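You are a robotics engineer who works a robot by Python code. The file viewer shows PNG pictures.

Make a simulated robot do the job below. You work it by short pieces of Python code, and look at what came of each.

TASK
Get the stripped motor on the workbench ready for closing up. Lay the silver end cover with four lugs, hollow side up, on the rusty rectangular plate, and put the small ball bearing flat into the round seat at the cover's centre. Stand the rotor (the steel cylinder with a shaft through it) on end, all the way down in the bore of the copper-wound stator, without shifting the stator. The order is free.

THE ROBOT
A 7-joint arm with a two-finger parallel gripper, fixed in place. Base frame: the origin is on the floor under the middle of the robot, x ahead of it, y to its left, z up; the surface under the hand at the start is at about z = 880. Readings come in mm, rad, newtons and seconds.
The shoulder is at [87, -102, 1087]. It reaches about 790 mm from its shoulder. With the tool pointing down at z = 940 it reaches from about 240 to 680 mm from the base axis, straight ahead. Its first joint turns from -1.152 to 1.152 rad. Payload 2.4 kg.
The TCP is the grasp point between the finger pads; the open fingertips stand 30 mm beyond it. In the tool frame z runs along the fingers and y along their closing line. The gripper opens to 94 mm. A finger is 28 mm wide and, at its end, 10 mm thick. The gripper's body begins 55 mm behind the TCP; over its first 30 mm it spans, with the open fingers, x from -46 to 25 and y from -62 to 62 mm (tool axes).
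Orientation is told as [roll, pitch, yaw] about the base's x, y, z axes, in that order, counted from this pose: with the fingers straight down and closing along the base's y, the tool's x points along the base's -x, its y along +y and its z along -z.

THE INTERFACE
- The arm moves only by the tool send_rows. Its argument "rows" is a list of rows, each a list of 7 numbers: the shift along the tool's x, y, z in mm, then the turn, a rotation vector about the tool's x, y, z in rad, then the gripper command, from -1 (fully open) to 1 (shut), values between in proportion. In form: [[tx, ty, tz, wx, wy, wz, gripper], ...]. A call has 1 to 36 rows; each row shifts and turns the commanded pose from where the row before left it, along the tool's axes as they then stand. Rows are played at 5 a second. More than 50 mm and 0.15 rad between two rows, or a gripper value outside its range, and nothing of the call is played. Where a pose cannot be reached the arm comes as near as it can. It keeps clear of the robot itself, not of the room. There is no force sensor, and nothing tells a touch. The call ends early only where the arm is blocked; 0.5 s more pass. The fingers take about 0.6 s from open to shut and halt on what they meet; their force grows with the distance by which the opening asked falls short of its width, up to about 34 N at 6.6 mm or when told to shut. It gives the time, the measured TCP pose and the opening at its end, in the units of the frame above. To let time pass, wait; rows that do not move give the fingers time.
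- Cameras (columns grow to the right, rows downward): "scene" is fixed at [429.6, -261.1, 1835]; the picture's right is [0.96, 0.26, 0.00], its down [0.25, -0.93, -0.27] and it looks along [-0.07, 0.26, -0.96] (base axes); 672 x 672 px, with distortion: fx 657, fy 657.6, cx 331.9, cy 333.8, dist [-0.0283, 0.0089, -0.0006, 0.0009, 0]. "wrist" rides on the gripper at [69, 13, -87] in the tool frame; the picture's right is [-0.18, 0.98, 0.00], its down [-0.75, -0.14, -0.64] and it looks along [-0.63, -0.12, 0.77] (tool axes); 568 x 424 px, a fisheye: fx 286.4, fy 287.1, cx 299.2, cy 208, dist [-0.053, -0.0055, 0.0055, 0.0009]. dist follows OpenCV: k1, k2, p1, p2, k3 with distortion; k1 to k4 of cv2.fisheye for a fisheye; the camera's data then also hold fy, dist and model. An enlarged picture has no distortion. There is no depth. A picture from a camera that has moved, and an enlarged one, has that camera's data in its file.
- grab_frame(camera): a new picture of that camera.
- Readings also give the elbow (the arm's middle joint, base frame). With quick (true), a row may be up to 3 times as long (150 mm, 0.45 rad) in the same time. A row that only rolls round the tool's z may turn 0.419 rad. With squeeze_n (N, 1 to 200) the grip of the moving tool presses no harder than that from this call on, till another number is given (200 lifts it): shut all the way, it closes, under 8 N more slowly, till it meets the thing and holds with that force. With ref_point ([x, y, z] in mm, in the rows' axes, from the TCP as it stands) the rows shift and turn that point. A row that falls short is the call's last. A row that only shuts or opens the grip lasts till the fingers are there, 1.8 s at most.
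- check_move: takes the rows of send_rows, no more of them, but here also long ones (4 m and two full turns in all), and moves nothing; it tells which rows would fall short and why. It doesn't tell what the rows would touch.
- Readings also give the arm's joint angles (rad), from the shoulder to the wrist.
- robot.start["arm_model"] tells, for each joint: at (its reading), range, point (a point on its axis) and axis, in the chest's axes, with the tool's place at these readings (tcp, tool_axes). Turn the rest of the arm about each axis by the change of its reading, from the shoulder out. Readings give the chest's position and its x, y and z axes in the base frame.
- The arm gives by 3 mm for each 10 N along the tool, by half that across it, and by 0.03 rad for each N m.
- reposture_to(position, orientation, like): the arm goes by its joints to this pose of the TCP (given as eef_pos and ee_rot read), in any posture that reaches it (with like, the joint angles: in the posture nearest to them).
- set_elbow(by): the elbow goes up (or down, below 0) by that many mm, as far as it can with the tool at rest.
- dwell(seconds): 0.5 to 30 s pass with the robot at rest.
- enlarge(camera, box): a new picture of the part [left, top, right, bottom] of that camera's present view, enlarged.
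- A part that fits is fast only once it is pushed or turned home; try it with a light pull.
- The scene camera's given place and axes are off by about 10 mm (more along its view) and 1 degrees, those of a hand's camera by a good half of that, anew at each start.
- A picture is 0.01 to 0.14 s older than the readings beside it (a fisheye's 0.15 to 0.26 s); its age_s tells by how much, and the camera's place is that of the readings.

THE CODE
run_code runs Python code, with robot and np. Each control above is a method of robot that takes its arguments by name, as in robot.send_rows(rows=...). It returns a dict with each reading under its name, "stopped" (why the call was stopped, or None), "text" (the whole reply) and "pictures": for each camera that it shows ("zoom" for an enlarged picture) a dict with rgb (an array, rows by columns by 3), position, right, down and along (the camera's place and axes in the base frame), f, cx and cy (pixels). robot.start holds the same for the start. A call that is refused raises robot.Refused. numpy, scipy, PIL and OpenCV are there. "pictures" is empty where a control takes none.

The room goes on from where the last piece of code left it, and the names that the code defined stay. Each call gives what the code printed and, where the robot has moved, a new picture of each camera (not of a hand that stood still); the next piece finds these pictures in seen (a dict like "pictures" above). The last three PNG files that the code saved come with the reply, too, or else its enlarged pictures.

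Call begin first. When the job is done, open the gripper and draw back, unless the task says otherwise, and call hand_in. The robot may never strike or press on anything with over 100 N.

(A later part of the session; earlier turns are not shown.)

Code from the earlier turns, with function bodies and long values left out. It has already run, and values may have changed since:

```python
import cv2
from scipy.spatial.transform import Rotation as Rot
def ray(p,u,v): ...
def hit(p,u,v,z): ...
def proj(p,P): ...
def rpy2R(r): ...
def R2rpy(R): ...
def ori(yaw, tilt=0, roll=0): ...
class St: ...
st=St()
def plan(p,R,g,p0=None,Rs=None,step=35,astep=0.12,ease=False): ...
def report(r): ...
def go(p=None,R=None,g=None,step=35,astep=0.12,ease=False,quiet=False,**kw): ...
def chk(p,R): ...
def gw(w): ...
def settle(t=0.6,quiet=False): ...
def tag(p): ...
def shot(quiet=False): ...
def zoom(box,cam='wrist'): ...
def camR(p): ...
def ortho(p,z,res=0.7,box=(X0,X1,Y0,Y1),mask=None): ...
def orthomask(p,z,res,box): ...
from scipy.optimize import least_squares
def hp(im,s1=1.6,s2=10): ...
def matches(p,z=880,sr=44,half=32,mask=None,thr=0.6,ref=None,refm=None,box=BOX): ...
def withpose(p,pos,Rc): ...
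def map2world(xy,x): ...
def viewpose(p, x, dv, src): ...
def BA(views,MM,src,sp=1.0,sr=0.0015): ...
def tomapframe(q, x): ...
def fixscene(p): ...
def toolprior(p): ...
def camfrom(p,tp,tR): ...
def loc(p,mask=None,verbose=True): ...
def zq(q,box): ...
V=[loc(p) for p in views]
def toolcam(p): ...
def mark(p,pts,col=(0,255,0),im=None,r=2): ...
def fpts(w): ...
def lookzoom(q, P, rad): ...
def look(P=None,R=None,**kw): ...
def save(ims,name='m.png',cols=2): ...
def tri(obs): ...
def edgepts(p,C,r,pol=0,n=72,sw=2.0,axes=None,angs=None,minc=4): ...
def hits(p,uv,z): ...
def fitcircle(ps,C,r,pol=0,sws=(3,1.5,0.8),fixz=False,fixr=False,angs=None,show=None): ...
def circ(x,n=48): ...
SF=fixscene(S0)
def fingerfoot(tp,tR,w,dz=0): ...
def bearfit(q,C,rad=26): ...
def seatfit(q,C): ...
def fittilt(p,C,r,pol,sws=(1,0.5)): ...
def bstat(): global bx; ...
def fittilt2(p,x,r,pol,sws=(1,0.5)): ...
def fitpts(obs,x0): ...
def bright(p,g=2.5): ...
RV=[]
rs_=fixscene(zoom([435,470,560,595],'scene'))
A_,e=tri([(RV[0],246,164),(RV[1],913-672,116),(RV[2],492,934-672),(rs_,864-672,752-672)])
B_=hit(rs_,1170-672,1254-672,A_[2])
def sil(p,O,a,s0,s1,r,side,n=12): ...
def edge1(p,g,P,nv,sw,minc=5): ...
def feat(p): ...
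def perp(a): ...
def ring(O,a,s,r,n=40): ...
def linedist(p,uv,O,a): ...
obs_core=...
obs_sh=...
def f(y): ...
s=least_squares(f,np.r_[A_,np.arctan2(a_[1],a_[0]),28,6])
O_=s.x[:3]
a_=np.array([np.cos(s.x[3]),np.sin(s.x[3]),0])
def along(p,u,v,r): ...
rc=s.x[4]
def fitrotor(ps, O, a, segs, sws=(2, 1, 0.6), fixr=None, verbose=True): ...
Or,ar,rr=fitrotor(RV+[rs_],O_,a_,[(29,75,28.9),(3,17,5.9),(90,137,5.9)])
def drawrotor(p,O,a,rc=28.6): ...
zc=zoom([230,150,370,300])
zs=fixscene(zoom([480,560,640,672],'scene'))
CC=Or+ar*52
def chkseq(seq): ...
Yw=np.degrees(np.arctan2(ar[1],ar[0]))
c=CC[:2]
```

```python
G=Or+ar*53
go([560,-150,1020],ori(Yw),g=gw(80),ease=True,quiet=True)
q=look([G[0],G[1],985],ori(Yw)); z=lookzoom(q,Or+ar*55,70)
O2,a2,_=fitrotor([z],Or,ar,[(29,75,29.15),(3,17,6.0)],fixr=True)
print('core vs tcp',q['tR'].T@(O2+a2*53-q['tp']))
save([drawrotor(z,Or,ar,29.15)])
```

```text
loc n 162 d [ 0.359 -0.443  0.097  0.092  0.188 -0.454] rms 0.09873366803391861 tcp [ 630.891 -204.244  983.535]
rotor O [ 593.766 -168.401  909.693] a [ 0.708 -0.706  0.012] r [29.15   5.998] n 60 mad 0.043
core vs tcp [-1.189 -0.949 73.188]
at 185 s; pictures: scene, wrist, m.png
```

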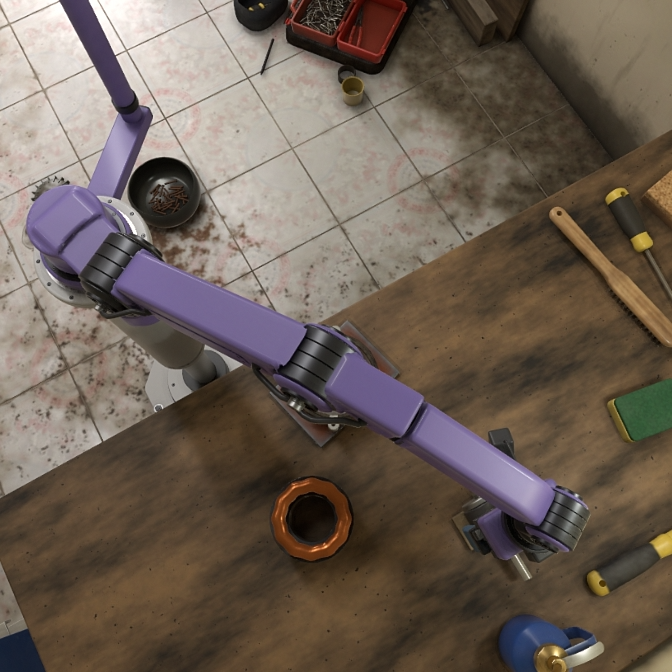

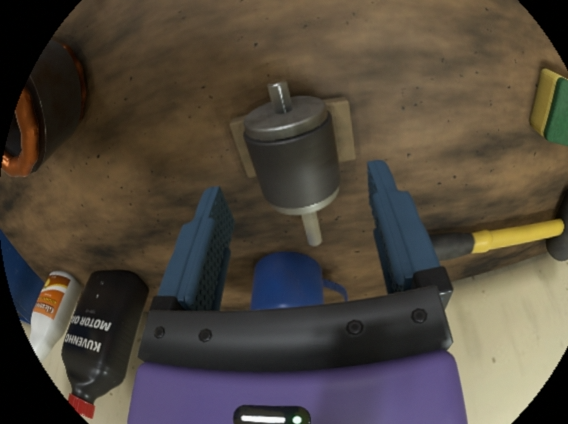

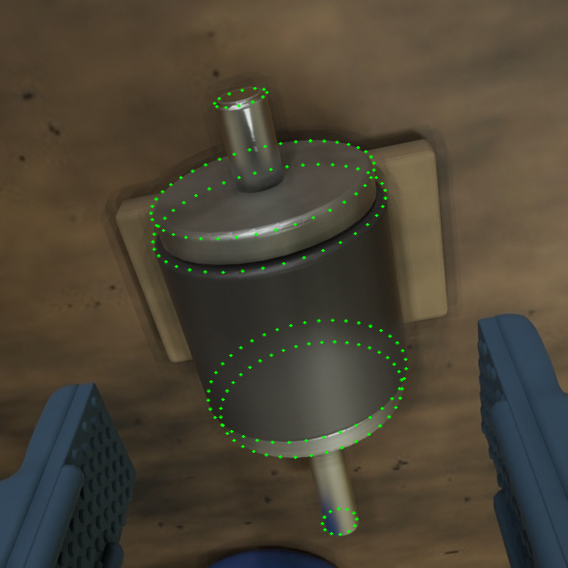

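```python
go([G[0],G[1]-0.8,926],step=10,quiet=True)
q=look(); print('core vs tcp',q['tR'].T@(Or+ar*53-q['tp']))
go(g=gw(62),quiet=True); go(g=1.0,squeeze_n=200); settle(0.6)
q0=look(); z0=lookzoom(q0,Or+ar*45,60)
go(st.p+[0,0,22],step=5,quiet=True)
q1=look(); z1=zoom([0,0,1,1]) if False else lookzoom(q1,q1['tp']+q1['tR']@(q0['tR'].T@(Or+ar*45-q0['tp'])),60); report(st.last)
Ot=q0['tR'].T@(Or-q0['tp']); at=q0['tR'].T@ar; print(Ot,at)
save([drawrotor(z0,Or,ar,29.15),drawrotor(z1,q1['tp']+q1['tR']@Ot,q1['tR']@at,29.15)])
```

```text
loc n 142 d [-0.618 -0.424  0.397 -0.695  0.195 -1.135] rms 0.10381004528632577 tcp [ 630.206 -206.513  924.363]
core vs tcp [-0.243  0.926 15.135]
t 189.1 pos [ 630.7 -206.1  924.5] err [-0.386  0.756 -1.5  ] rerr [-0.004 -0.004  0.   ] w 58.6 q [0.48, -0.204, 1.152, 0.862, -0.002, 1.122, 0.518] stop None
t 189.7 pos [ 630.7 -206.1  924.5] err [-0.386  0.756 -1.5  ] rerr [-0.004 -0.004  0.   ] w 58.6 q [0.48, -0.204, 1.152, 0.862, -0.002, 1.122, 0.518] stop None
loc n 143 d [-0.6   -0.424  0.362 -0.237  0.31  -0.834] rms 0.1017433535472266 tcp [ 630.526 -206.249  924.352]
loc n 146 d [ 0.008 -0.806 -0.355  0.045 -0.024 -0.007] rms 0.10934715625134665 tcp [ 630.227 -205.973  946.487]
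t 192.4 pos [ 630.  -205.5  947.1] err [-1.086  1.356 -0.9  ] rerr [-0.002 -0.002  0.   ] w 58.6 q [0.476, -0.201, 1.11, 0.864, -0.002, 1.164, 0.517] stop None
[52.804  0.57  14.711] [-1.    -0.001  0.008]
at 192 s; pictures: scene, wrist, m.png
```

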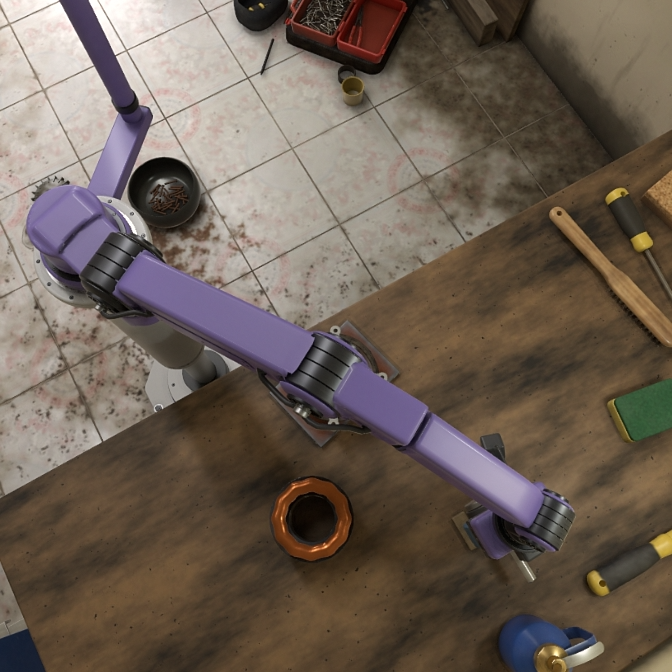

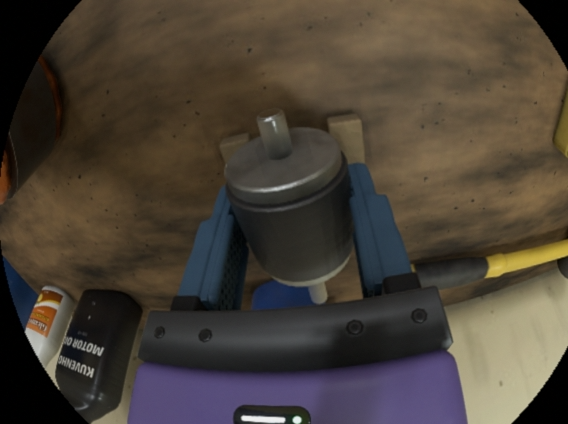

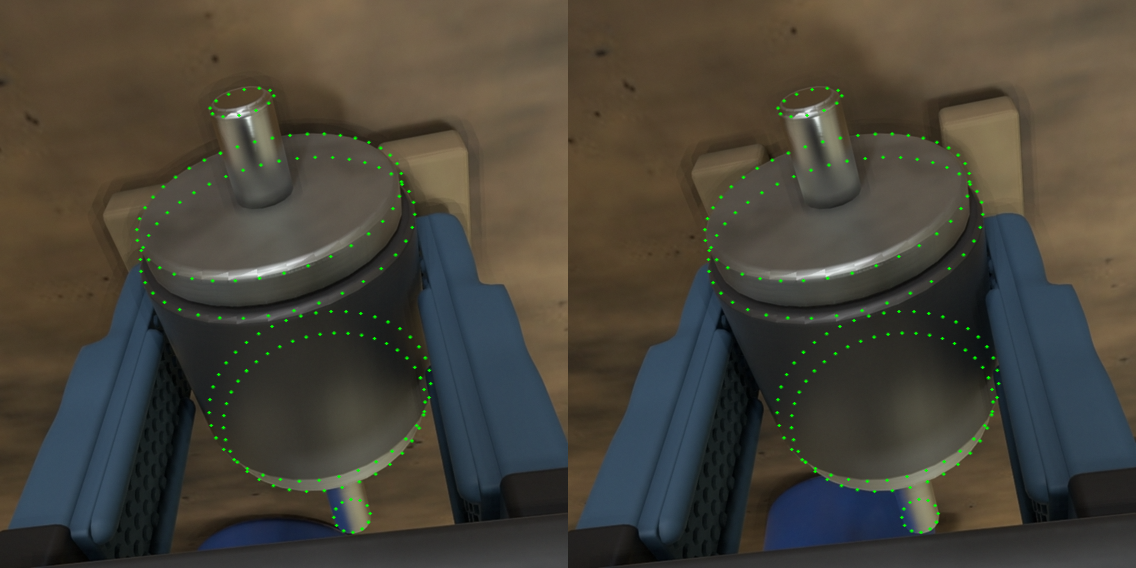

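```python
go([G[0],G[1],965],step=10,quiet=True)
go([565,-150,968],step=20,ease=True,quiet=True)
go(R=ori(Yw+90),ease=True,astep=0.13,quiet=True)
go(R=ori(Yw+180),ease=True,astep=0.13)
# put core centre (s=52) back on its old place
T=CC-(ori(Yw+180)@(Ot+at*52)); print(T)
q=look([T[0],T[1],950],step=15); report(st.last)
z=lookzoom(q,q['tp']+q['tR']@(Ot+at*45),70)
print('core - target',q['tp']+q['tR']@(Ot+at*52)-CC)
save([drawrotor(z,q['tp']+q['tR']@Ot,q['tR']@at,29.3)])
```

```text
t 204.0 pos [ 564.6 -149.9  967.4] err [-0.4  0.1 -0.6] rerr [-0.002 -0.002 -0.001] w 58.6 q [0.768, -0.649, 0.84, 1.33, -0.003, 0.969, -2.464] stop None
[ 630.198 -204.395  924.349]
loc n 141 d [ 0.492  0.153 -0.077  0.875 -0.256 -0.62 ] rms 0.1148362429798921 tcp [ 629.722 -204.415  948.965]
t 206.7 pos [ 629.1 -204.3  949. ] err [-1.098  0.095 -1.   ] rerr [-0.002 -0.002 -0.003] w 58.6 q [0.634, -0.4, 1.133, 0.806, -0.002, 1.199, -2.58] stop None
core - target [-0.436 -0.045 24.619]
at 207 s; pictures: scene, wrist, m.png
```

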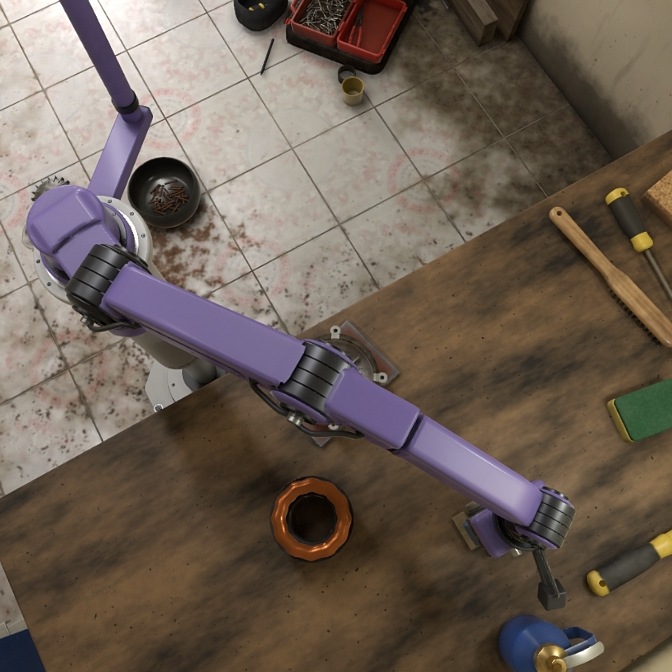

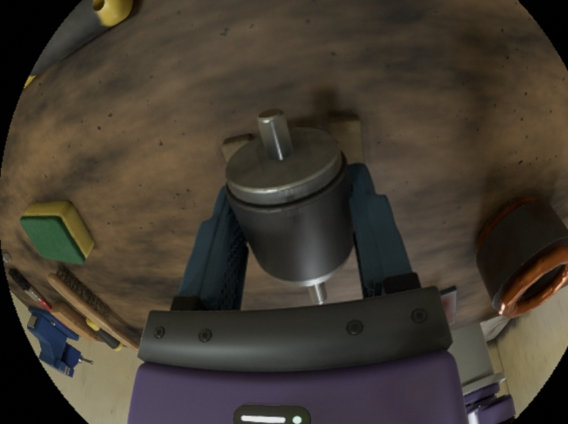

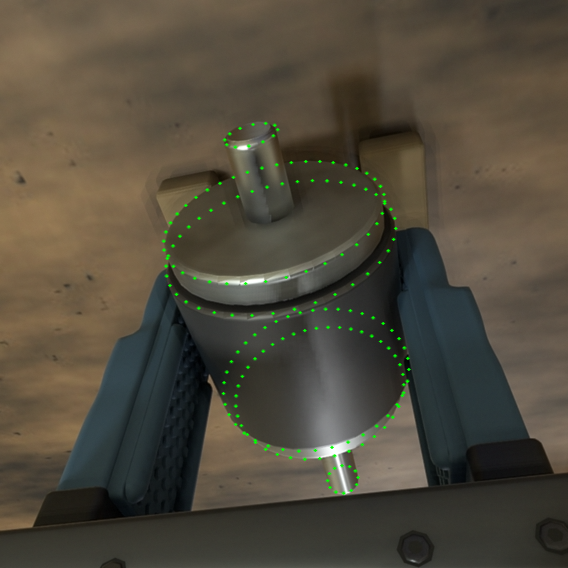

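```python
go([T[0]+0.3,T[1],930],step=5,quiet=True)
q=look([T[0]+0.3,T[1],924.5],step=2); print('core - target',q['tp']+q['tR']@(Ot+at*52)-CC)
go(g=gw(72)); settle(0.5,True)
go([T[0],T[1],985],step=12,ease=True,quiet=True)
q=look([590,-165,1000]); za=lookzoom(q,CC-ar*18,85)
O3=CC+ar*52; a3=-ar
save([drawrotor(za,O3,a3,29.3)])
```

```text
loc n 128 d [ 1.312  0.275 -0.404  1.19  -1.392 -1.647] rms 0.12298873432588085 tcp [ 630.266 -203.725  924.519]
core - target [0.084 0.662 0.171]
t 210.5 pos [ 629.7 -203.3  924. ] err [-0.798  1.095 -0.5  ] rerr [-0.001 -0.001 -0.001] w 72.7 q [0.63, -0.394, 1.18, 0.808, 0.0, 1.152, -2.581] stop None
loc n 224 d [-0.246 -0.571 -0.021  1.485 -0.92  -0.81 ] rms 0.11789186067134604 tcp [ 590.785 -164.366  998.808]
at 215 s; pictures: scene, wrist, m.png
```

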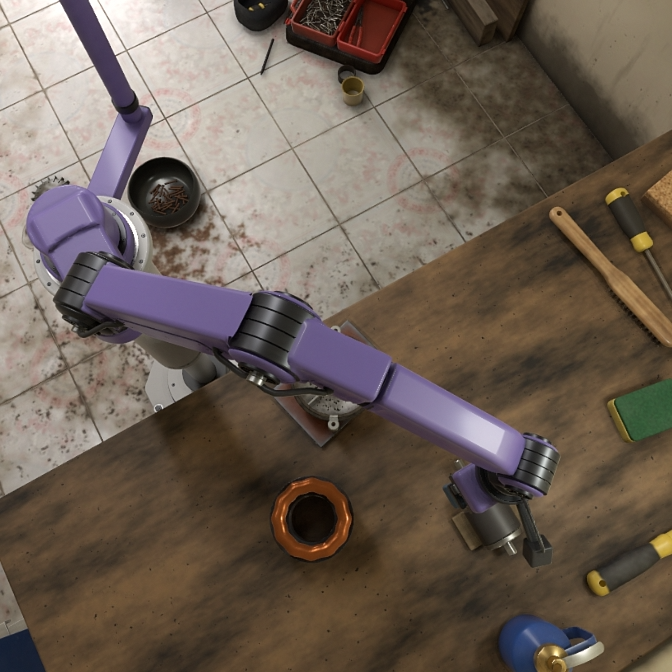

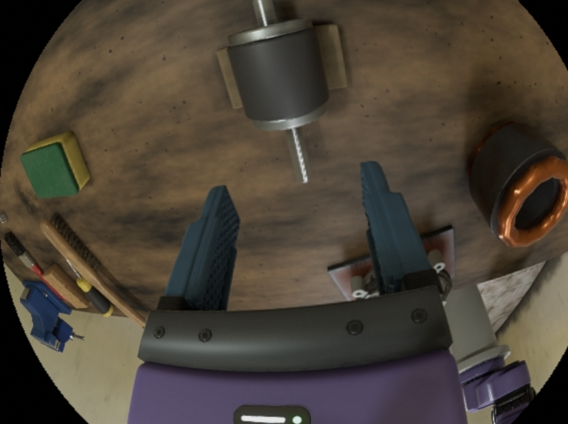

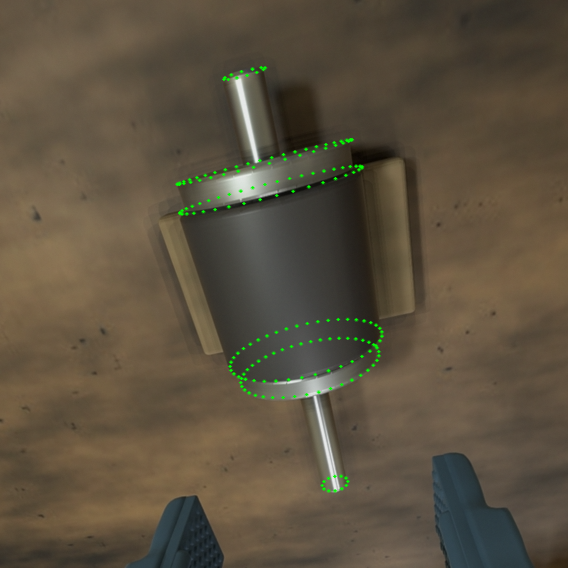

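```python
a3=np.array([a3[0],a3[1],0]); a3/=np.linalg.norm(a3); O3=np.array([O3[0],O3[1],909.3])
Rg=ori(Yw+180,-50); Pg=O3+a3*111-12*Rg[:,2]; print(Pg,Rg[:,2])
Ppre=Pg-55*Rg[:,2]+[0,0,10]
chkseq([([560,-135,1000],ori(Yw+180,-25)),(Ppre,Rg),(Pg,Rg),([600,-175,1030],ori(Yw+180,0)),([510,-150,1070],ori(Yw+180,0)),([490,-160,1090],ori(60,20)),([480,-170,1110],ori(45,40)),([396,-269,1110],ori(45,40)),([396,-269,995],ori(45,40))])
go([560,-135,1000],ori(Yw+180,-25),g=gw(40),ease=True,quiet=True)
q=look(Ppre,Rg,step=15); report(st.last); zb=lookzoom(q,O3+a3*90,60)
sz=fixscene(zoom([425,440,550,565],'scene'))
O4,a4,r4=fitrotor([za,zb,sz],O3,a3,[(29,75,29.3),(3,17,6.0),(90,137,6.0)],sws=(1.5,0.8,0.5))
save([drawrotor(zb,O4,a4,29.3),drawrotor(sz,O4,a4,29.3)])
```

```text
[ 582.504 -156.787  917.013] [ 0.538 -0.545 -0.643]
12 every row is in reach
loc n 250 d [ 0.468 -0.665  0.2    0.552 -0.759 -1.069] rms 0.10708419261308476 tcp [ 553.786 -125.784  960.84 ]
t 218.9 pos [ 553.3 -124.9  960.9] err [ 0.378  1.886 -1.467] rerr [ 0.    -0.005  0.001] w 39.5 q [0.963, -1.208, 0.784, 1.838, -1.606, 0.723, -0.698] stop None
rotor O [ 667.719 -241.574  904.872] a [-0.701  0.712 -0.03 ] r [30.214  5.477  6.141] n 222 mad 0.067
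at 219 s; pictures: scene, wrist, m.png
```

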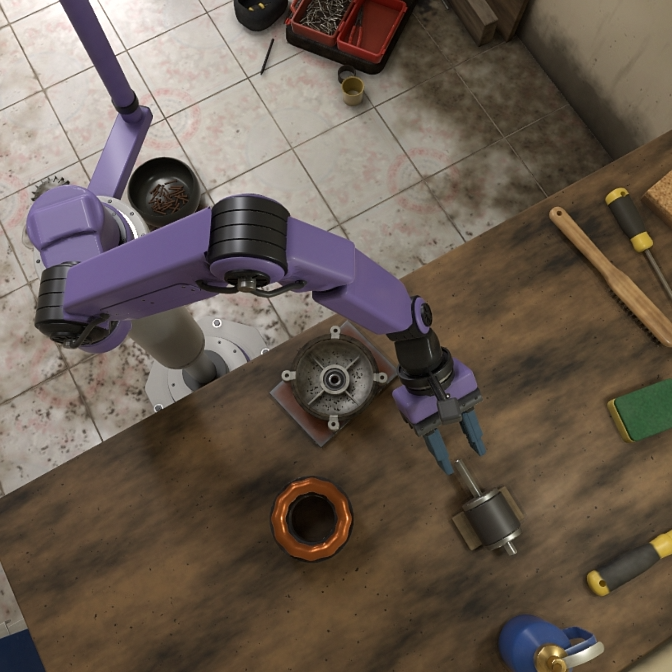

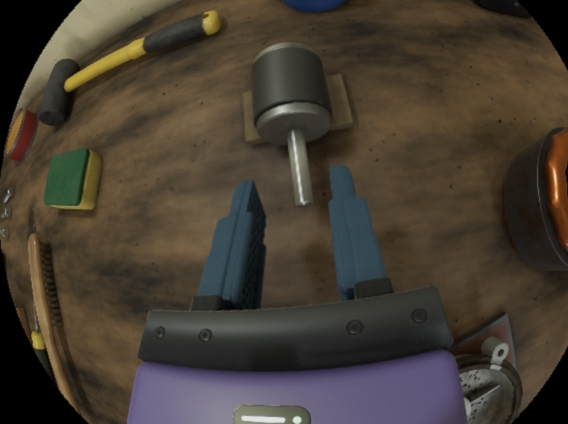

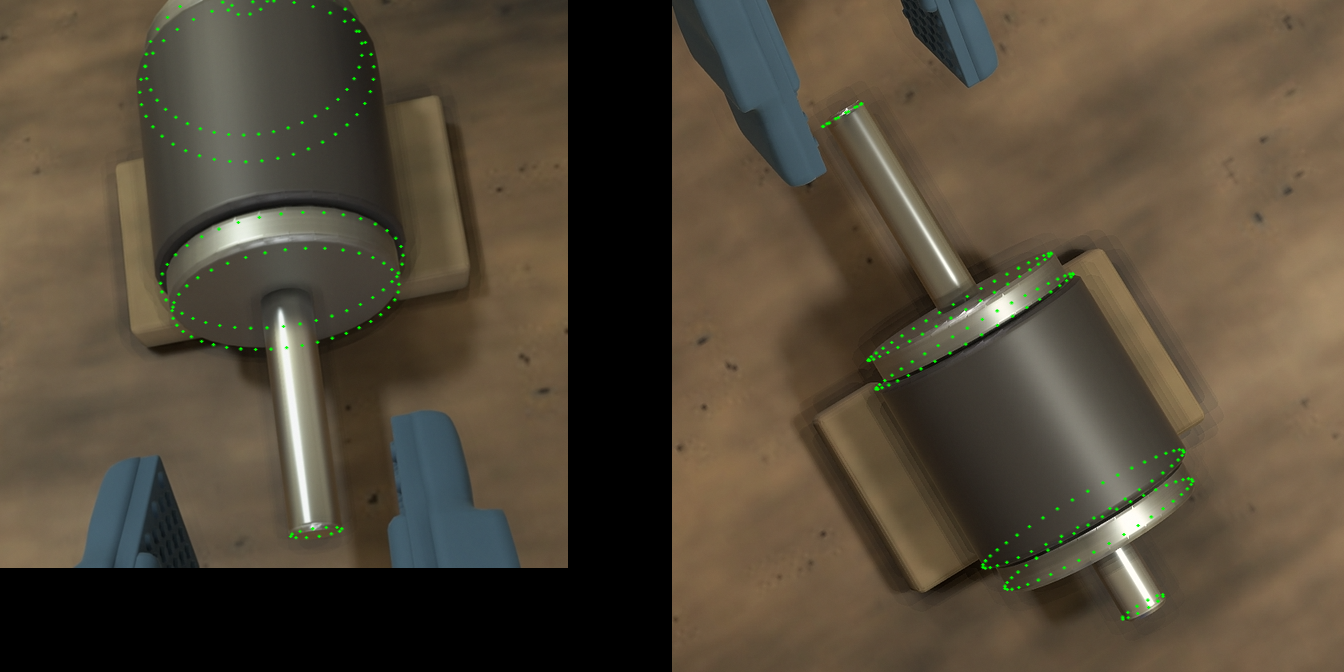

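```python
tip=tri([(zb,316,531),(sz,842-672,113),(za,335,484)]); print(tip, O3+a3*140)
print(hit(zb,316,531,909.3),hit(sz,842-672,113,909.3),hit(sz,1144-672,608,909.3),O3)
go(Pg-15*Rg[:,2]+[0,0,3],g=gw(30),step=8,quiet=True)
q=look(Pg+[0,0,1.3],step=4); report(st.last); zb=lookzoom(q,O3+a3*95,55)
print('shaft pt in tool',q['tR'].T@(O3+a3*111-q['tp']),q['tR'].T@a3)
sz=fixscene(zoom([425,440,550,565],'scene'))
save([drawrotor(zb,O3,a3,29.3),drawrotor(sz,O3,a3,29.3)])
```

```text
(array([ 568.001, -142.035,  908.94 ]), [0.44, 0.51, 0.16]) [ 568.597 -142.683  909.3  ]
[ 567.783 -141.595  909.3  ] [ 568.221 -142.51   909.3  ] [ 667.061 -241.967  909.3  ] [ 666.894 -242.37   909.3  ]
loc n 200 d [ 0.571 -0.969 -0.116  0.393 -0.521 -0.603] rms 0.08839946071251088 tcp [ 582.763 -155.896  918.227]
t 222.8 pos [ 582.1 -154.8  917.9] err [-0.404  1.987 -0.413] rerr [ 0.    -0.005  0.001] w 29.4 q [0.932, -1.082, 0.941, 1.716, -1.735, 0.681, -0.637] stop None
shaft pt in tool [-0.681  0.842 13.122] [-0.64   0.    -0.768]
at 223 s; pictures: scene, wrist, m.png
```

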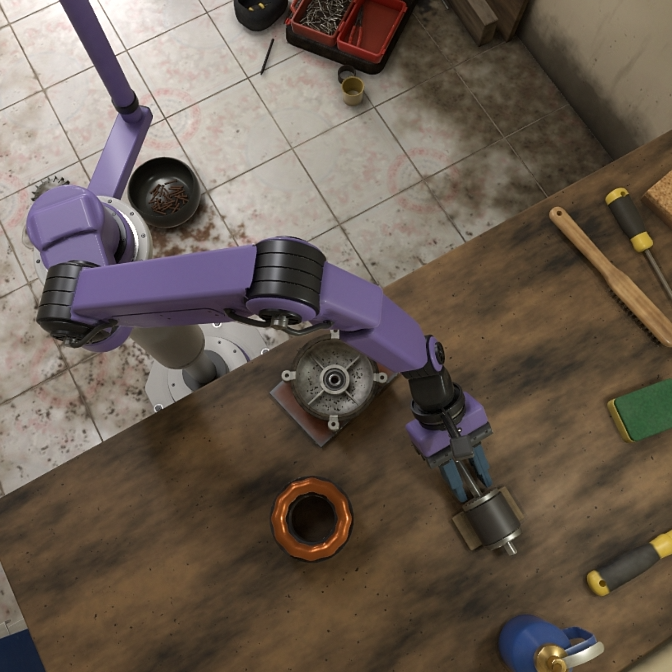

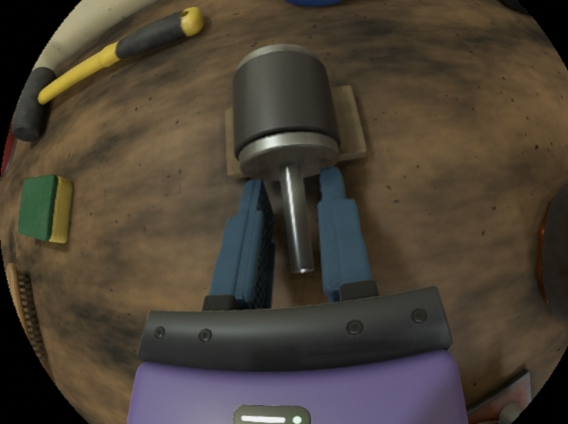

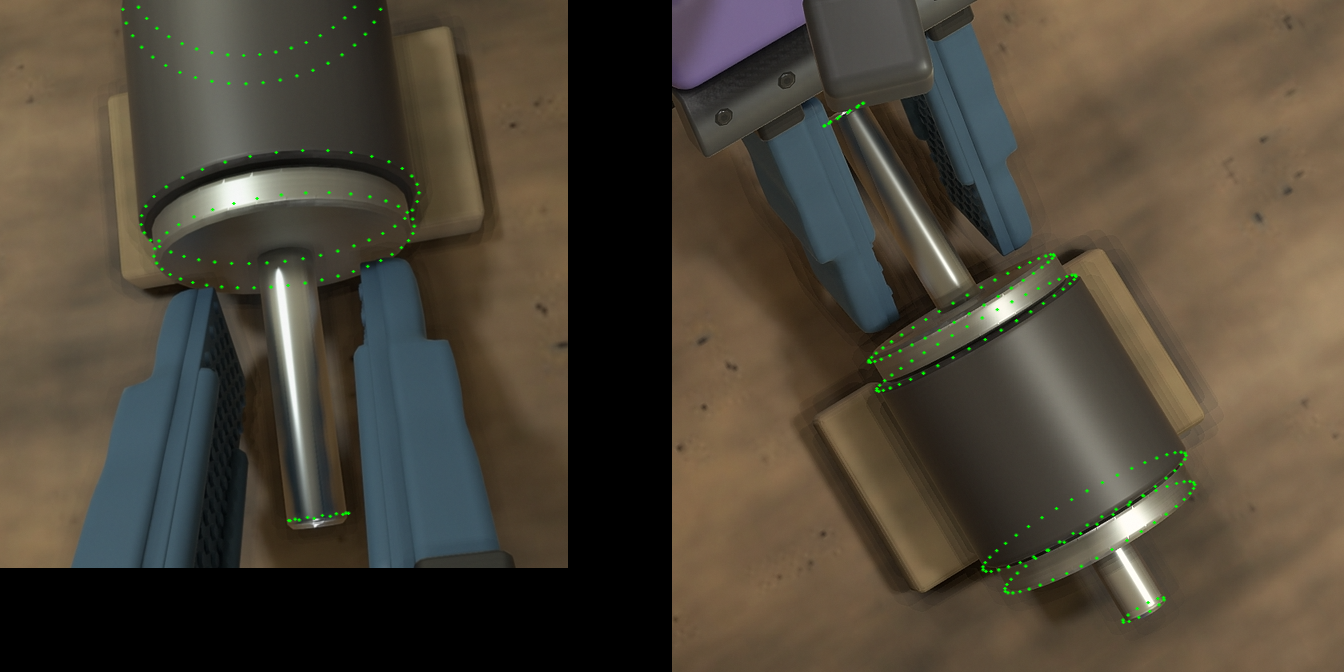

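```python
go(st.p+[0,0,-2]+0.6*Rg[:,1],quiet=True)
go(g=gw(15),quiet=True); go(g=1.0,squeeze_n=200); settle(0.6,True)
q0=look(); Oh=q0['tR'].T@(O3-q0['tp']); ah=q0['tR'].T@a3; Oh[1]=0.3; ah[1]=0; print(Oh,ah,Oh+ah*111)
z0=lookzoom(q0,O3+a3*72,75)
def pivot(deg,about,lift,steps=None,**kw):
    ax=st.R[:,1]
    n=steps or max(1,int(np.ceil(abs(deg)/3)))
    rows=[];p0,R_=st.p.copy(),st.R.copy(); pp,RR=p0,R_
    for i in range(1,n+1):
        t=i/n; t=3*t*t-2*t**3 if n>3 else t
        Q=Rot.from_rotvec(ax*np.radians(deg)*t).as_matrix()
        p1=about+Q@(p0-about)+np.array(lift)*t; R1=Q@R_
        rows+=plan(p1,R1,st.g,pp,RR,step=45,astep=0.14); pp,RR=p1,R1
    r=robot.send_rows(rows=rows); st.last=r
    if r['stopped']: print('STOPPED',r['text'])
    st.p,st.R=pp,RR; report(r)
# sign: tilt goes from -50 toward 0
print(Rot.from_matrix(ori(Yw+180,-45)@Rg.T).as_rotvec()@Rg[:,1])
edge=O3+a3*27-[0,0,29.3]
pivot(-5,edge,[0,0,8],steps=5)
q1=look(); z1=lookzoom(q1,q1['tp']+q1['tR']@(Oh+ah*72),75)
save([drawrotor(z,q['tp']+q['tR']@Oh,q['tR']@ah,29.3) for z,q in((z0,q0),(z1,q1))])
```

```text
t 224.9 pos [ 584.  -156.   915.6] err [ 1.923  1.208 -0.713] rerr [-0.003  0.003 -0.002] w 16.0 q [0.927, -1.073, 0.946, 1.71, -1.73, 0.679, -0.648] stop None
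loc n 200 d [-0.318 -1.26   0.233  1.057 -0.745 -0.11 ] rms 0.11675793374456234 tcp [ 583.245 -157.008  916.065]
[71.558  0.3   95.963] [-0.642  0.    -0.767] [ 0.281  0.3   10.872]
-0.08726646259971624
t 227.5 pos [ 585.6 -159.6  931.8] err [ 1.052  0.114 -0.498] rerr [ 0.001 -0.001 -0.003] w 16.0 q [0.866, -0.972, 0.871, 1.723, -1.587, 0.586, -0.824] stop None
loc n 210 d [ 0.271 -0.201 -0.007  0.77  -0.382 -1.552] rms 0.08094137125397129 tcp [ 586.212 -159.332  931.524]
at 228 s; pictures: scene, wrist, m.png
```

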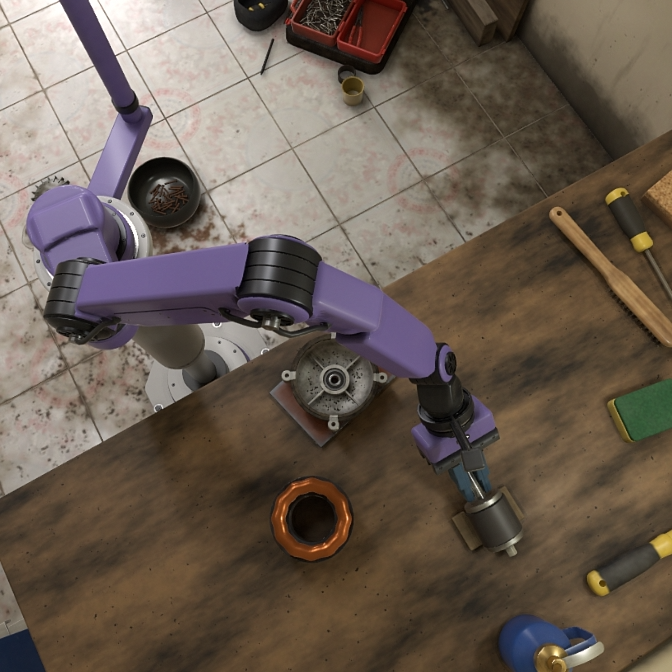

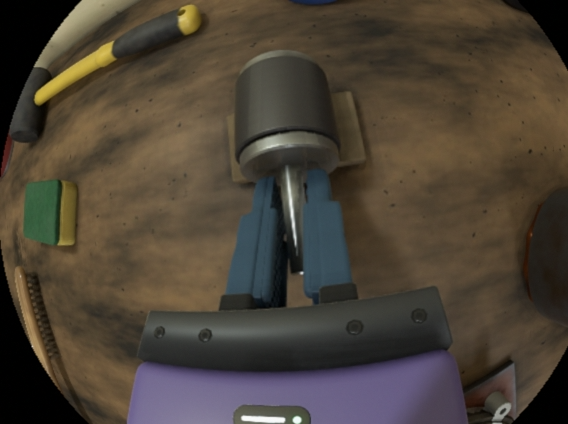

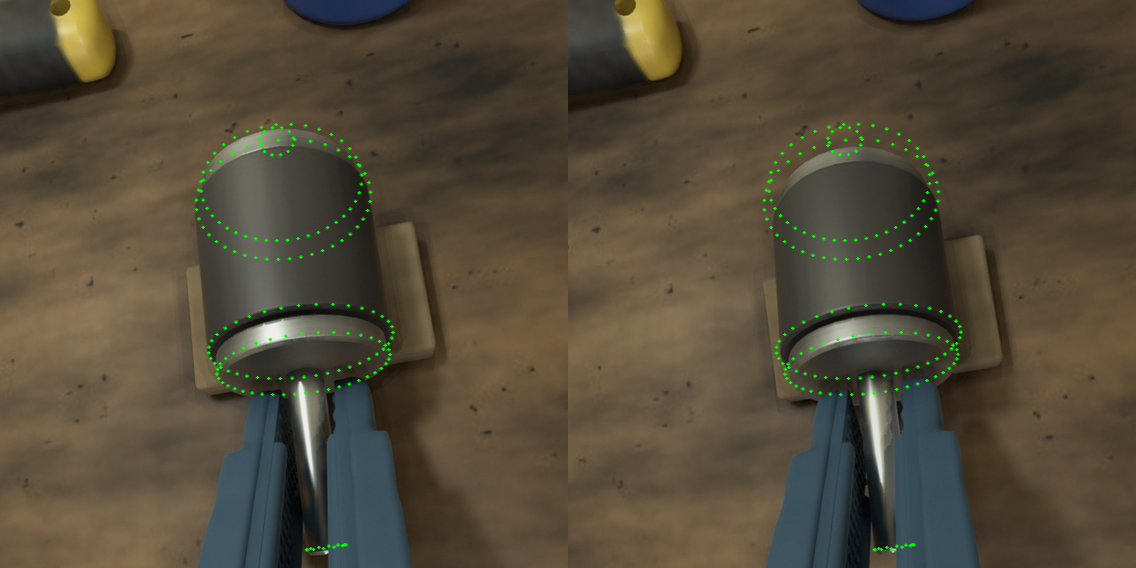

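```python
pivot(5,edge+[0,0,8],[0,0,-8],steps=6)
go(g=gw(30)); settle(0.5,True)
go(st.p-25*Rg[:,2]+[0,0,20],step=8,quiet=True)
q=look(g=gw(60),P=st.p); zb=lookzoom(q,O3+a3*72,75)
zl=toolcam(zoom([195,170,275,250])); 
pts=np.array([[xx,-30,zz] for xx in(-14,14) for zz in(30,20,10,0,-10)])
# rail ends, assuming their crest is 2 mm proud
save([drawrotor(zb,O3,a3,29.3),mark(bright(zl,2),pts)])
```

```text
t 229.6 pos [ 582.5 -155.5  915.9] err [ 0.423  1.708 -0.413] rerr [-0.001  0.002 -0.   ] w 16.0 q [0.922, -1.068, 0.944, 1.716, -1.731, 0.677, -0.646] stop None
t 230.3 pos [ 582.6 -155.7  916.1] err [ 0.523  1.508 -0.213] rerr [-0.001  0.002 -0.   ] w 30.4 q [0.922, -1.068, 0.942, 1.716, -1.731, 0.677, -0.646] stop None
loc n 233 d [-0.005 -0.106 -0.688  0.57  -0.334 -0.163] rms 0.09916193683492036 tcp [ 568.597 -143.003  952.644]
at 234 s; pictures: scene, wrist, m.png
```

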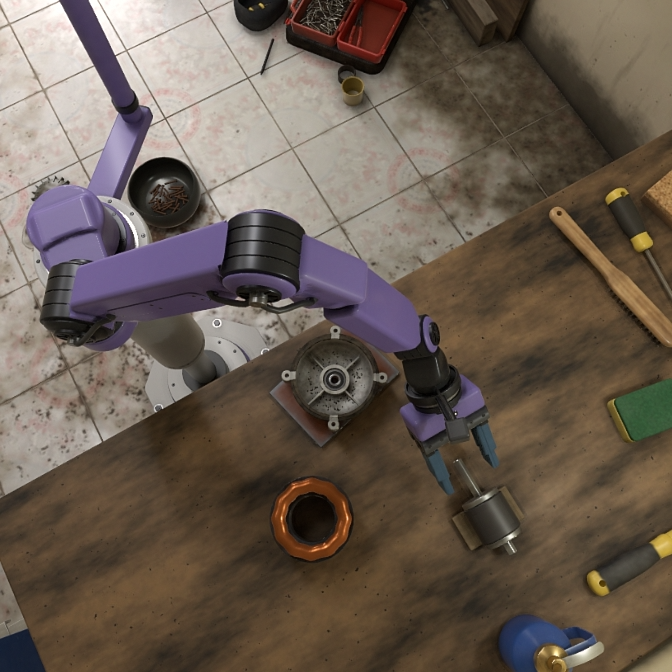

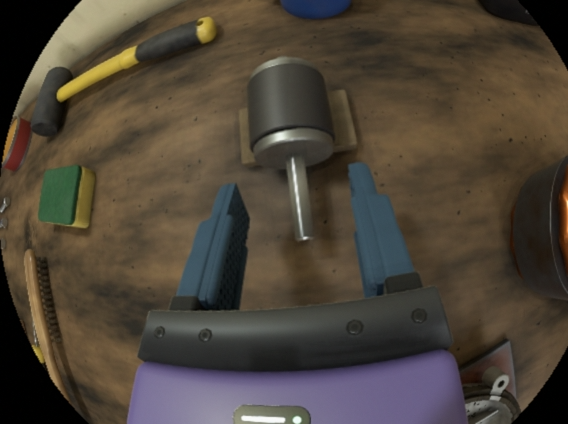

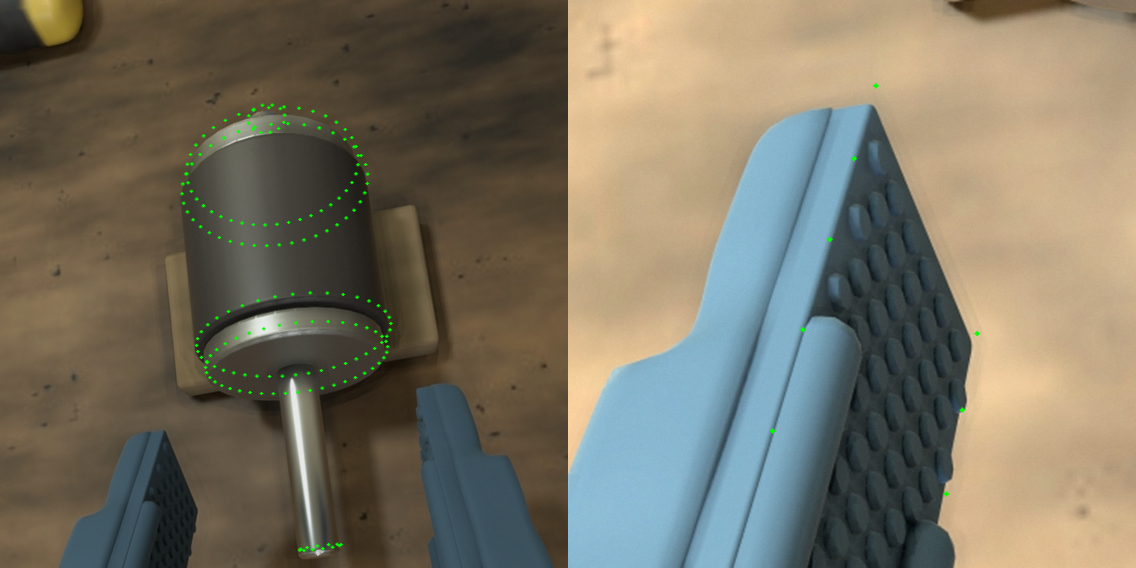

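```python
w=st.last['grip_width']; print(w)
def hity(p,u,v,y):
    o,d=ray(p,u,v); return o+d*(y-o[1])/d[1]
for n,u,v,dy in [('tip+',872,105,0),('tip-',971,342,0),('rail+ base',812,317,0),('rail+ crest',850,328,2),('rail+ crest2',860,348,2),('rail- base',918,522,0),('rail- crest',945,528,2)]:
    print(n,hity(zl,u-568,v,-w/2+dy+0.3))
print(hit(zb,317,551,909.3),O3+a3*140)
tipw=hit(zb,317,551,909.3)
sz=fixscene(zoom([425,440,550,565],'scene')); save([drawrotor(sz,O3,a3,29.3)])
```

```text
60.1
tip+ [ 14.039 -29.75   27.074]
tip- [-12.651 -29.75   27.278]
rail+ base [ 13.661 -29.75    1.604]
rail+ crest [ 11.662 -27.75    2.197]
rail+ crest2 [  9.589 -27.75    2.295]
rail- base [ -9.445 -29.75    2.714]
rail- crest [-10.27  -27.75    2.466]
[ 568.51  -141.264  909.3  ] [ 568.597 -142.683  909.3  ]
at 234 s; pictures: m.png
```

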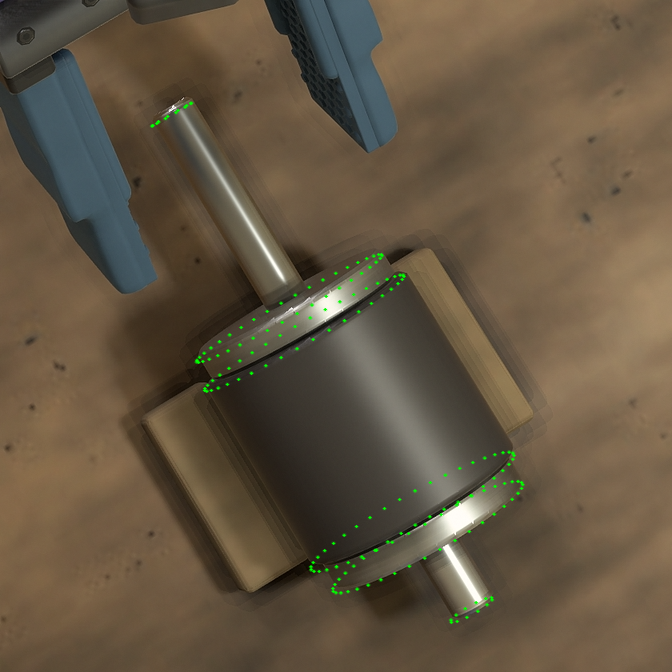

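```python
O3=O3+0.6*a3+np.array([0.2,0.2,0])
Rg=ori(Yw+180,-30); Pg=O3+a3*106-16.5*Rg[:,2]; print(Pg)
chkseq([(Pg-35*Rg[:,2],Rg),(Pg,Rg),([600,-175,1010],ori(Yw+180,0)),([500,-150,1050],ori(Yw+180,10)),([490,-160,1080],ori(60,30)),([480,-170,1100],ori(45,60)),([396,-269,1100],ori(45,60)),([396,-269,990],ori(45,60))])
go(Pg-35*Rg[:,2],Rg,g=gw(34),ease=True,step=12,quiet=True)
q=look(Pg+[0,0,1.0],step=6); e=q['tR'].T@(O3+a3*106-q['tp'])-[0,0.3,16.5]; print('err in tool',e)
if np.linalg.norm(e)>0.8:
    q=look(st.p+q['tR']@e); e=q['tR'].T@(O3+a3*106-q['tp'])-[0,0.3,16.5]; print('err in tool',e)
zb=lookzoom(q,O3+a3*85,65)
save([drawrotor(zb,O3,a3,29.3)])
```

```text
[ 586.455 -160.391  923.589]
10 every row is in reach
loc n 176 d [ 0.292 -0.675 -1.119  0.926 -1.044 -0.301] rms 0.0918791772106795 tcp [ 587.738 -159.547  923.176]
err in tool [-0.069  1.14  -0.503]
loc n 178 d [ 0.625 -0.837 -0.28   0.72  -1.887 -0.932] rms 0.08895843628971366 tcp [ 586.73  -159.731  923.642]
err in tool [0.198 0.288 0.186]
at 239 s; pictures: scene, wrist, m.png
```

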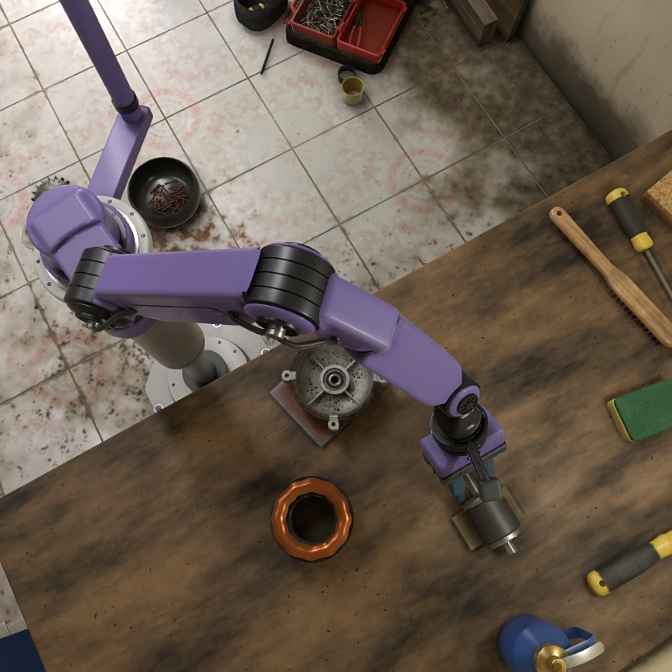

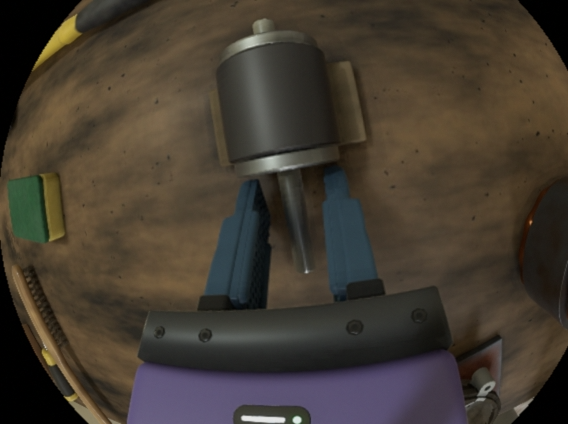

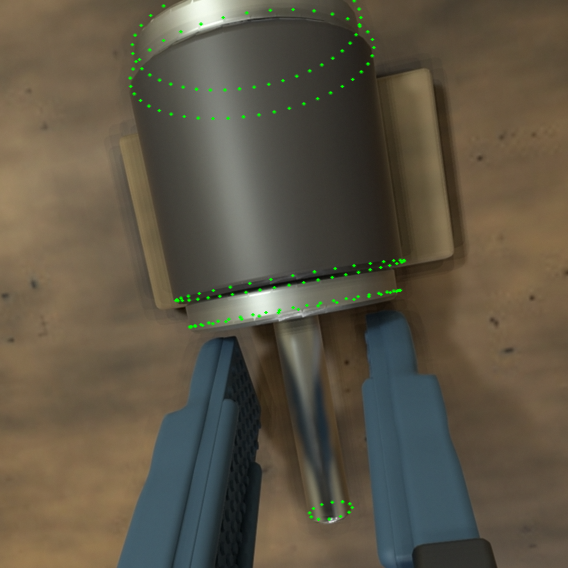

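```python
go(g=gw(15),quiet=True); go(g=1.0,squeeze_n=200); settle(0.6)
q0=look(); Oh=q0['tR'].T@(O3-q0['tp']); ah=q0['tR'].T@a3; Oh[1]=0.3; ah[1]=0; print(Oh,ah,Oh+ah*106)
z0=lookzoom(q0,O3+a3*65,78)
edge=O3+a3*27-[0,0,29.3]
pivot(-5,edge,[0,0,8],steps=5)
q1=look(); z1=lookzoom(q1,q1['tp']+q1['tR']@(Oh+ah*65),78)
save([drawrotor(z,q['tp']+q['tR']@Oh,q['tR']@ah,29.3) for z,q in((z0,q0),(z1,q1))])
```

```text
t 240.4 pos [ 585.5 -159.1  923.2] err [ 0.077  1.864 -1.793] rerr [-0.003  0.001 -0.002] w 11.5 q [0.656, -0.641, 0.827, 1.689, -1.018, 0.428, -1.463] stop None
t 241.0 pos [ 585.5 -159.1  923.2] err [ 0.077  1.864 -1.793] rerr [-0.003  0.001 -0.002] w 11.5 q [0.656, -0.641, 0.827, 1.689, -1.018, 0.428, -1.463] stop None
loc n 179 d [ 0.568 -0.827 -0.302  1.059 -1.439 -0.405] rms 0.08687158964412643 tcp [ 586.865 -159.567  923.621]
[91.94   0.3   69.814] [-0.865  0.    -0.501] [ 0.219  0.3   16.679]
t 243.3 pos [ 587.4 -162.9  938.8] err [-1.01   1.094 -1.653] rerr [-0.     0.002 -0.003] w 11.6 q [0.599, -0.532, 0.789, 1.646, -0.679, 0.466, -1.836] stop None
loc n 178 d [ 0.683 -1.232 -0.377  0.387 -1.104 -0.987] rms 0.08559709016313642 tcp [ 588.687 -163.146  939.074]
at 244 s; pictures: scene, wrist, m.png
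```

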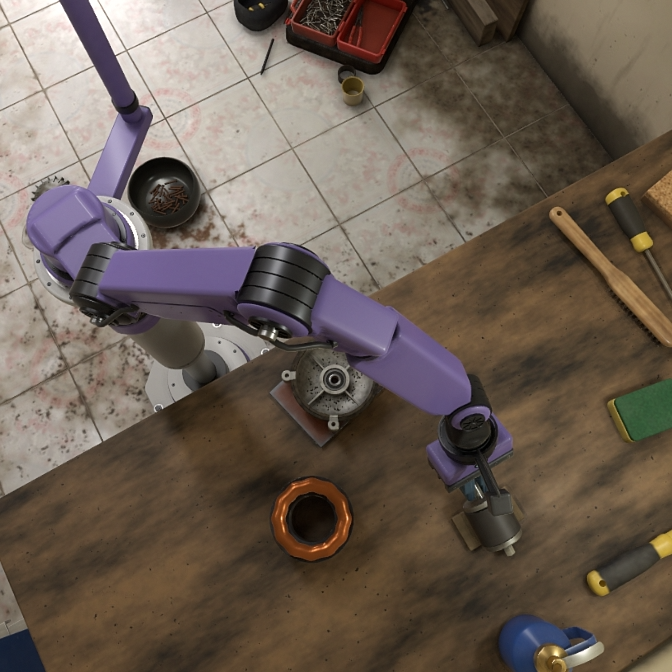

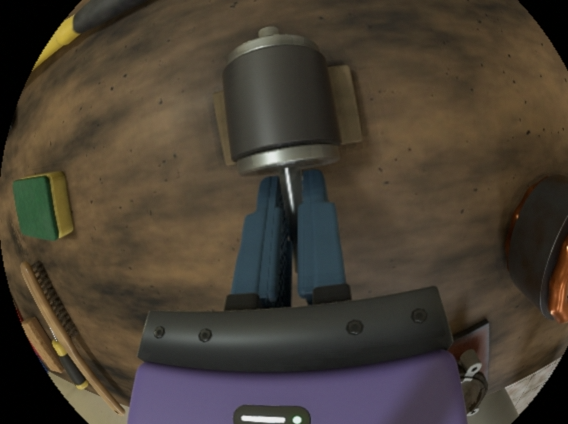

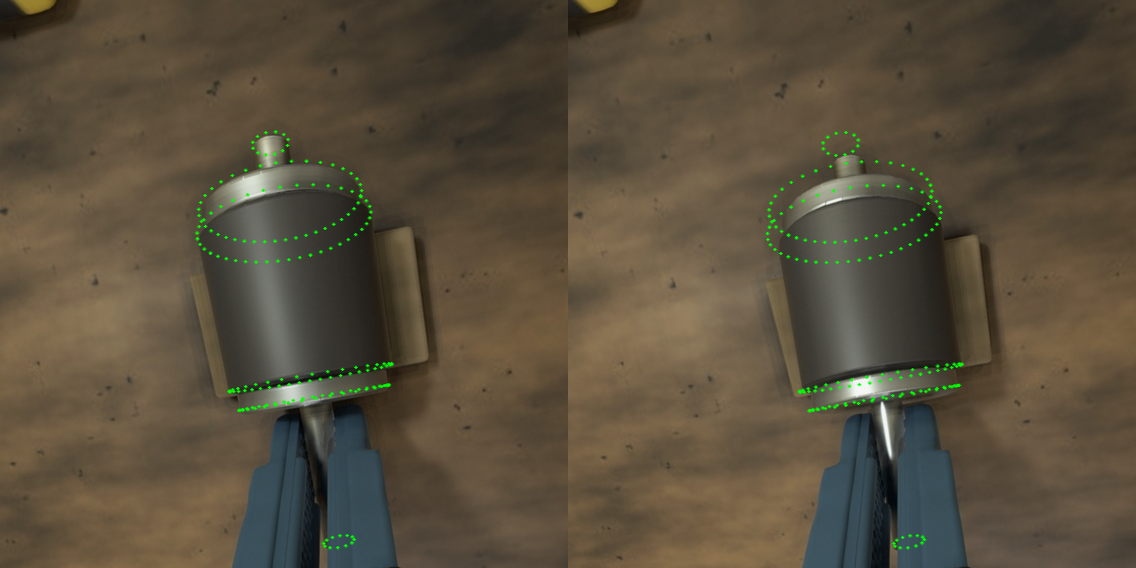

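```python
# rotor model edges, calibrated on views where its pose was known
def arcpts(p,O,a,s,r,n=60,vis='front',lim=0.15):
    e1,e2=perp(a); out=[]
    for t in np.linspace(0,2*np.pi,n,endpoint=False):
        d=np.cos(t)*e1+np.sin(t)*e2; P=O+a*s+r*d; v=p['position']-P; v/=np.linalg.norm(v)
        if v@d>lim: out.append((P,d))
    return out
def rotor_obs(p,O,a,sw,arcs,segs,mask=None):
    g=feat(p); obs=[]
    def ok(uv): return uv is not None and (mask is None or mask(p,uv))
    for (s0,s1,r) in segs:
        for side in(-1,1):
            P,nv=sil(p,O,a,s0,s1,r,side,20)
            for X in P:
                uv=edge1(p,g,X,nv,sw)
                if ok(uv): obs.append((*ray(p,*uv),0,0.,r,uv))
    for (s,r) in arcs:
        for P,d in arcpts(p,O,a,s,r):
            tng=np.cross(a,d); v=P-p['position']; nv=np.cross(tng,v); nv/=np.linalg.norm(nv)
            uv=edge1(p,g,P,nv,sw)
            if ok(uv): obs.append((*ray(p,*uv),1,s,r,uv))
    return obs
def rotor_res(obs,O,a):
    C=np.array([o[0] for o in obs]);D=np.array([o[1] for o in obs]);K=np.array([o[2] for o in obs]);S=np.array([o[3] for o in obs]);Rr=np.array([o[4] for o in obs])
    n=np.cross(D,a); n/=np.linalg.norm(n,axis=1)[:,None]; r0=np.abs(((C-O)*n).sum(1))-Rr
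    # arcs: nearest distance ray-circle (front hit on the cylinder as the start)
    cc=C-O; cp=cc-np.outer(cc@a,a); dp=D-np.outer(D@a,a)
    A=(dp*dp).sum(1);B=2*(cp*dp).sum(1);Cq=(cp*cp).sum(1)-Rr**2
    t=(-B-np.sqrt(np.maximum(0,B*B-4*A*Cq)))/(2*A); d=cp+t[:,None]*dp; d/=np.linalg.norm(d,axis=1)[:,None]
    for _ in range(4):
        P=O+np.outer(S,a)+Rr[:,None]*d; tg=np.cross(a,d)
        w=P-C; w-=D*(w*D).sum(1)[:,None]; tp=tg-D*(tg*D).sum(1)[:,None]
        st_=np.clip(-(w*tp).sum(1)/((tp*tp).sum(1)+0.02)/Rr,-.3,.3); d=d*np.cos(st_)[:,None]+tg*np.sin(st_)[:,None]
    P=O+np.outer(S,a)+Rr[:,None]*d; nv=np.cross(np.cross(a,d),D); nv/=np.linalg.norm(nv,axis=1)[:,None]
    return np.where(K==0,r0,((P-C)*nv).sum(1))
def gripc(q): return q['tp']+q['tR']@np.array([0.2,0.3,16.7])
EDG=[(27,29.3),(20.3,27.0),(0,6.0)]; SG=106
def hgt(ph): return max(r*np.cos(ph)+(SG-s)*np.sin(ph) for s,r in EDG)
from scipy.optimize import brentq
gc=gripc(q1); ph=brentq(lambda p:880+hgt(p)-gc[2],0,1.4); print(gc,np.degrees(ph))
def arc(ph0,ph1,dlift=0,dps=1.5):
    n=max(2,int(np.ceil(abs(np.degrees(ph1-ph0))/dps))); rows=[]; pp,RR=st.p.copy(),st.R.copy()
    g0=pp+RR@np.array([0.2,0.3,16.7]); R_=RR.copy(); ax=RR[:,1]
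    for i in range(1,n+1):
        t=i/n; t=0.5*t+0.5*(3*t*t-2*t**3); p_=ph0+(ph1-ph0)*t
        xs=np.linspace(ph0,p_,30); dh=-np.trapezoid([hgt(x_) for x_ in xs],xs)
        g1=g0+a3*dh+[0,0,hgt(p_)-hgt(ph0)+dlift*t]
        R1=Rot.from_rotvec(-ax*(p_-ph0)).as_matrix()@R_; p1=g1-R1@np.array([0.2,0.3,16.7])
        rows+=plan(p1,R1,st.g,pp,RR,step=45,astep=0.14); pp,RR=p1,R1
    return rows,pp,RR
rows,pp,RR=arc(ph,np.radians(45)); print(len(rows),pp,R2rpy(RR),robot.check_move(rows=rows)['text'])
rows,pp,RR=arc(ph,np.radians(30))
r=robot.send_rows(rows=rows); st.last=r; st.p,st.R=pp,RR; report(r)
q2=look(); gc=gripc(q2); ph2=brentq(lambda p:880+hgt(p)-gc[2],0,1.4); print(gc,np.degrees(ph2))
aw=a3*np.cos(ph2)+np.array([0,0,np.sin(ph2)]); Ow=gc-aw*SG; print('theta in hand',np.degrees(np.arctan2(-(q2['tR'].T@aw)[2],-(q2['tR'].T@aw)[0])))
z2=lookzoom(q2,Ow+aw*65,70); sz=fixscene(zoom([435,455,560,580],'scene'))
save([drawrotor(z2,Ow,aw,29.3),drawrotor(sz,Ow,aw,29.3)])
```

```text
[ 593.516 -168.534  924.019] 11.146055485248919
23 [ 621.433 -197.484  977.606] [ 0.    -0.155  2.349] every row is in reach
t 246.9 pos [ 605.7 -179.1  966. ] err [0.816 1.601 1.801] rerr [ 0.001  0.001 -0.001] w 11.5 q [0.581, -0.393, 0.899, 1.225, -0.075, 0.934, -2.494] stop None
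loc n 150 d [-0.106 -0.786 -0.686  1.699 -0.709 -1.205] rms 0.10040209755840276 tcp [ 605.406 -179.411  964.726]
[ 606.569 -181.028  948.141] 31.8335040548883
theta in hand 37.914480125626866
at 248 s; pictures: scene, wrist, m.png
```

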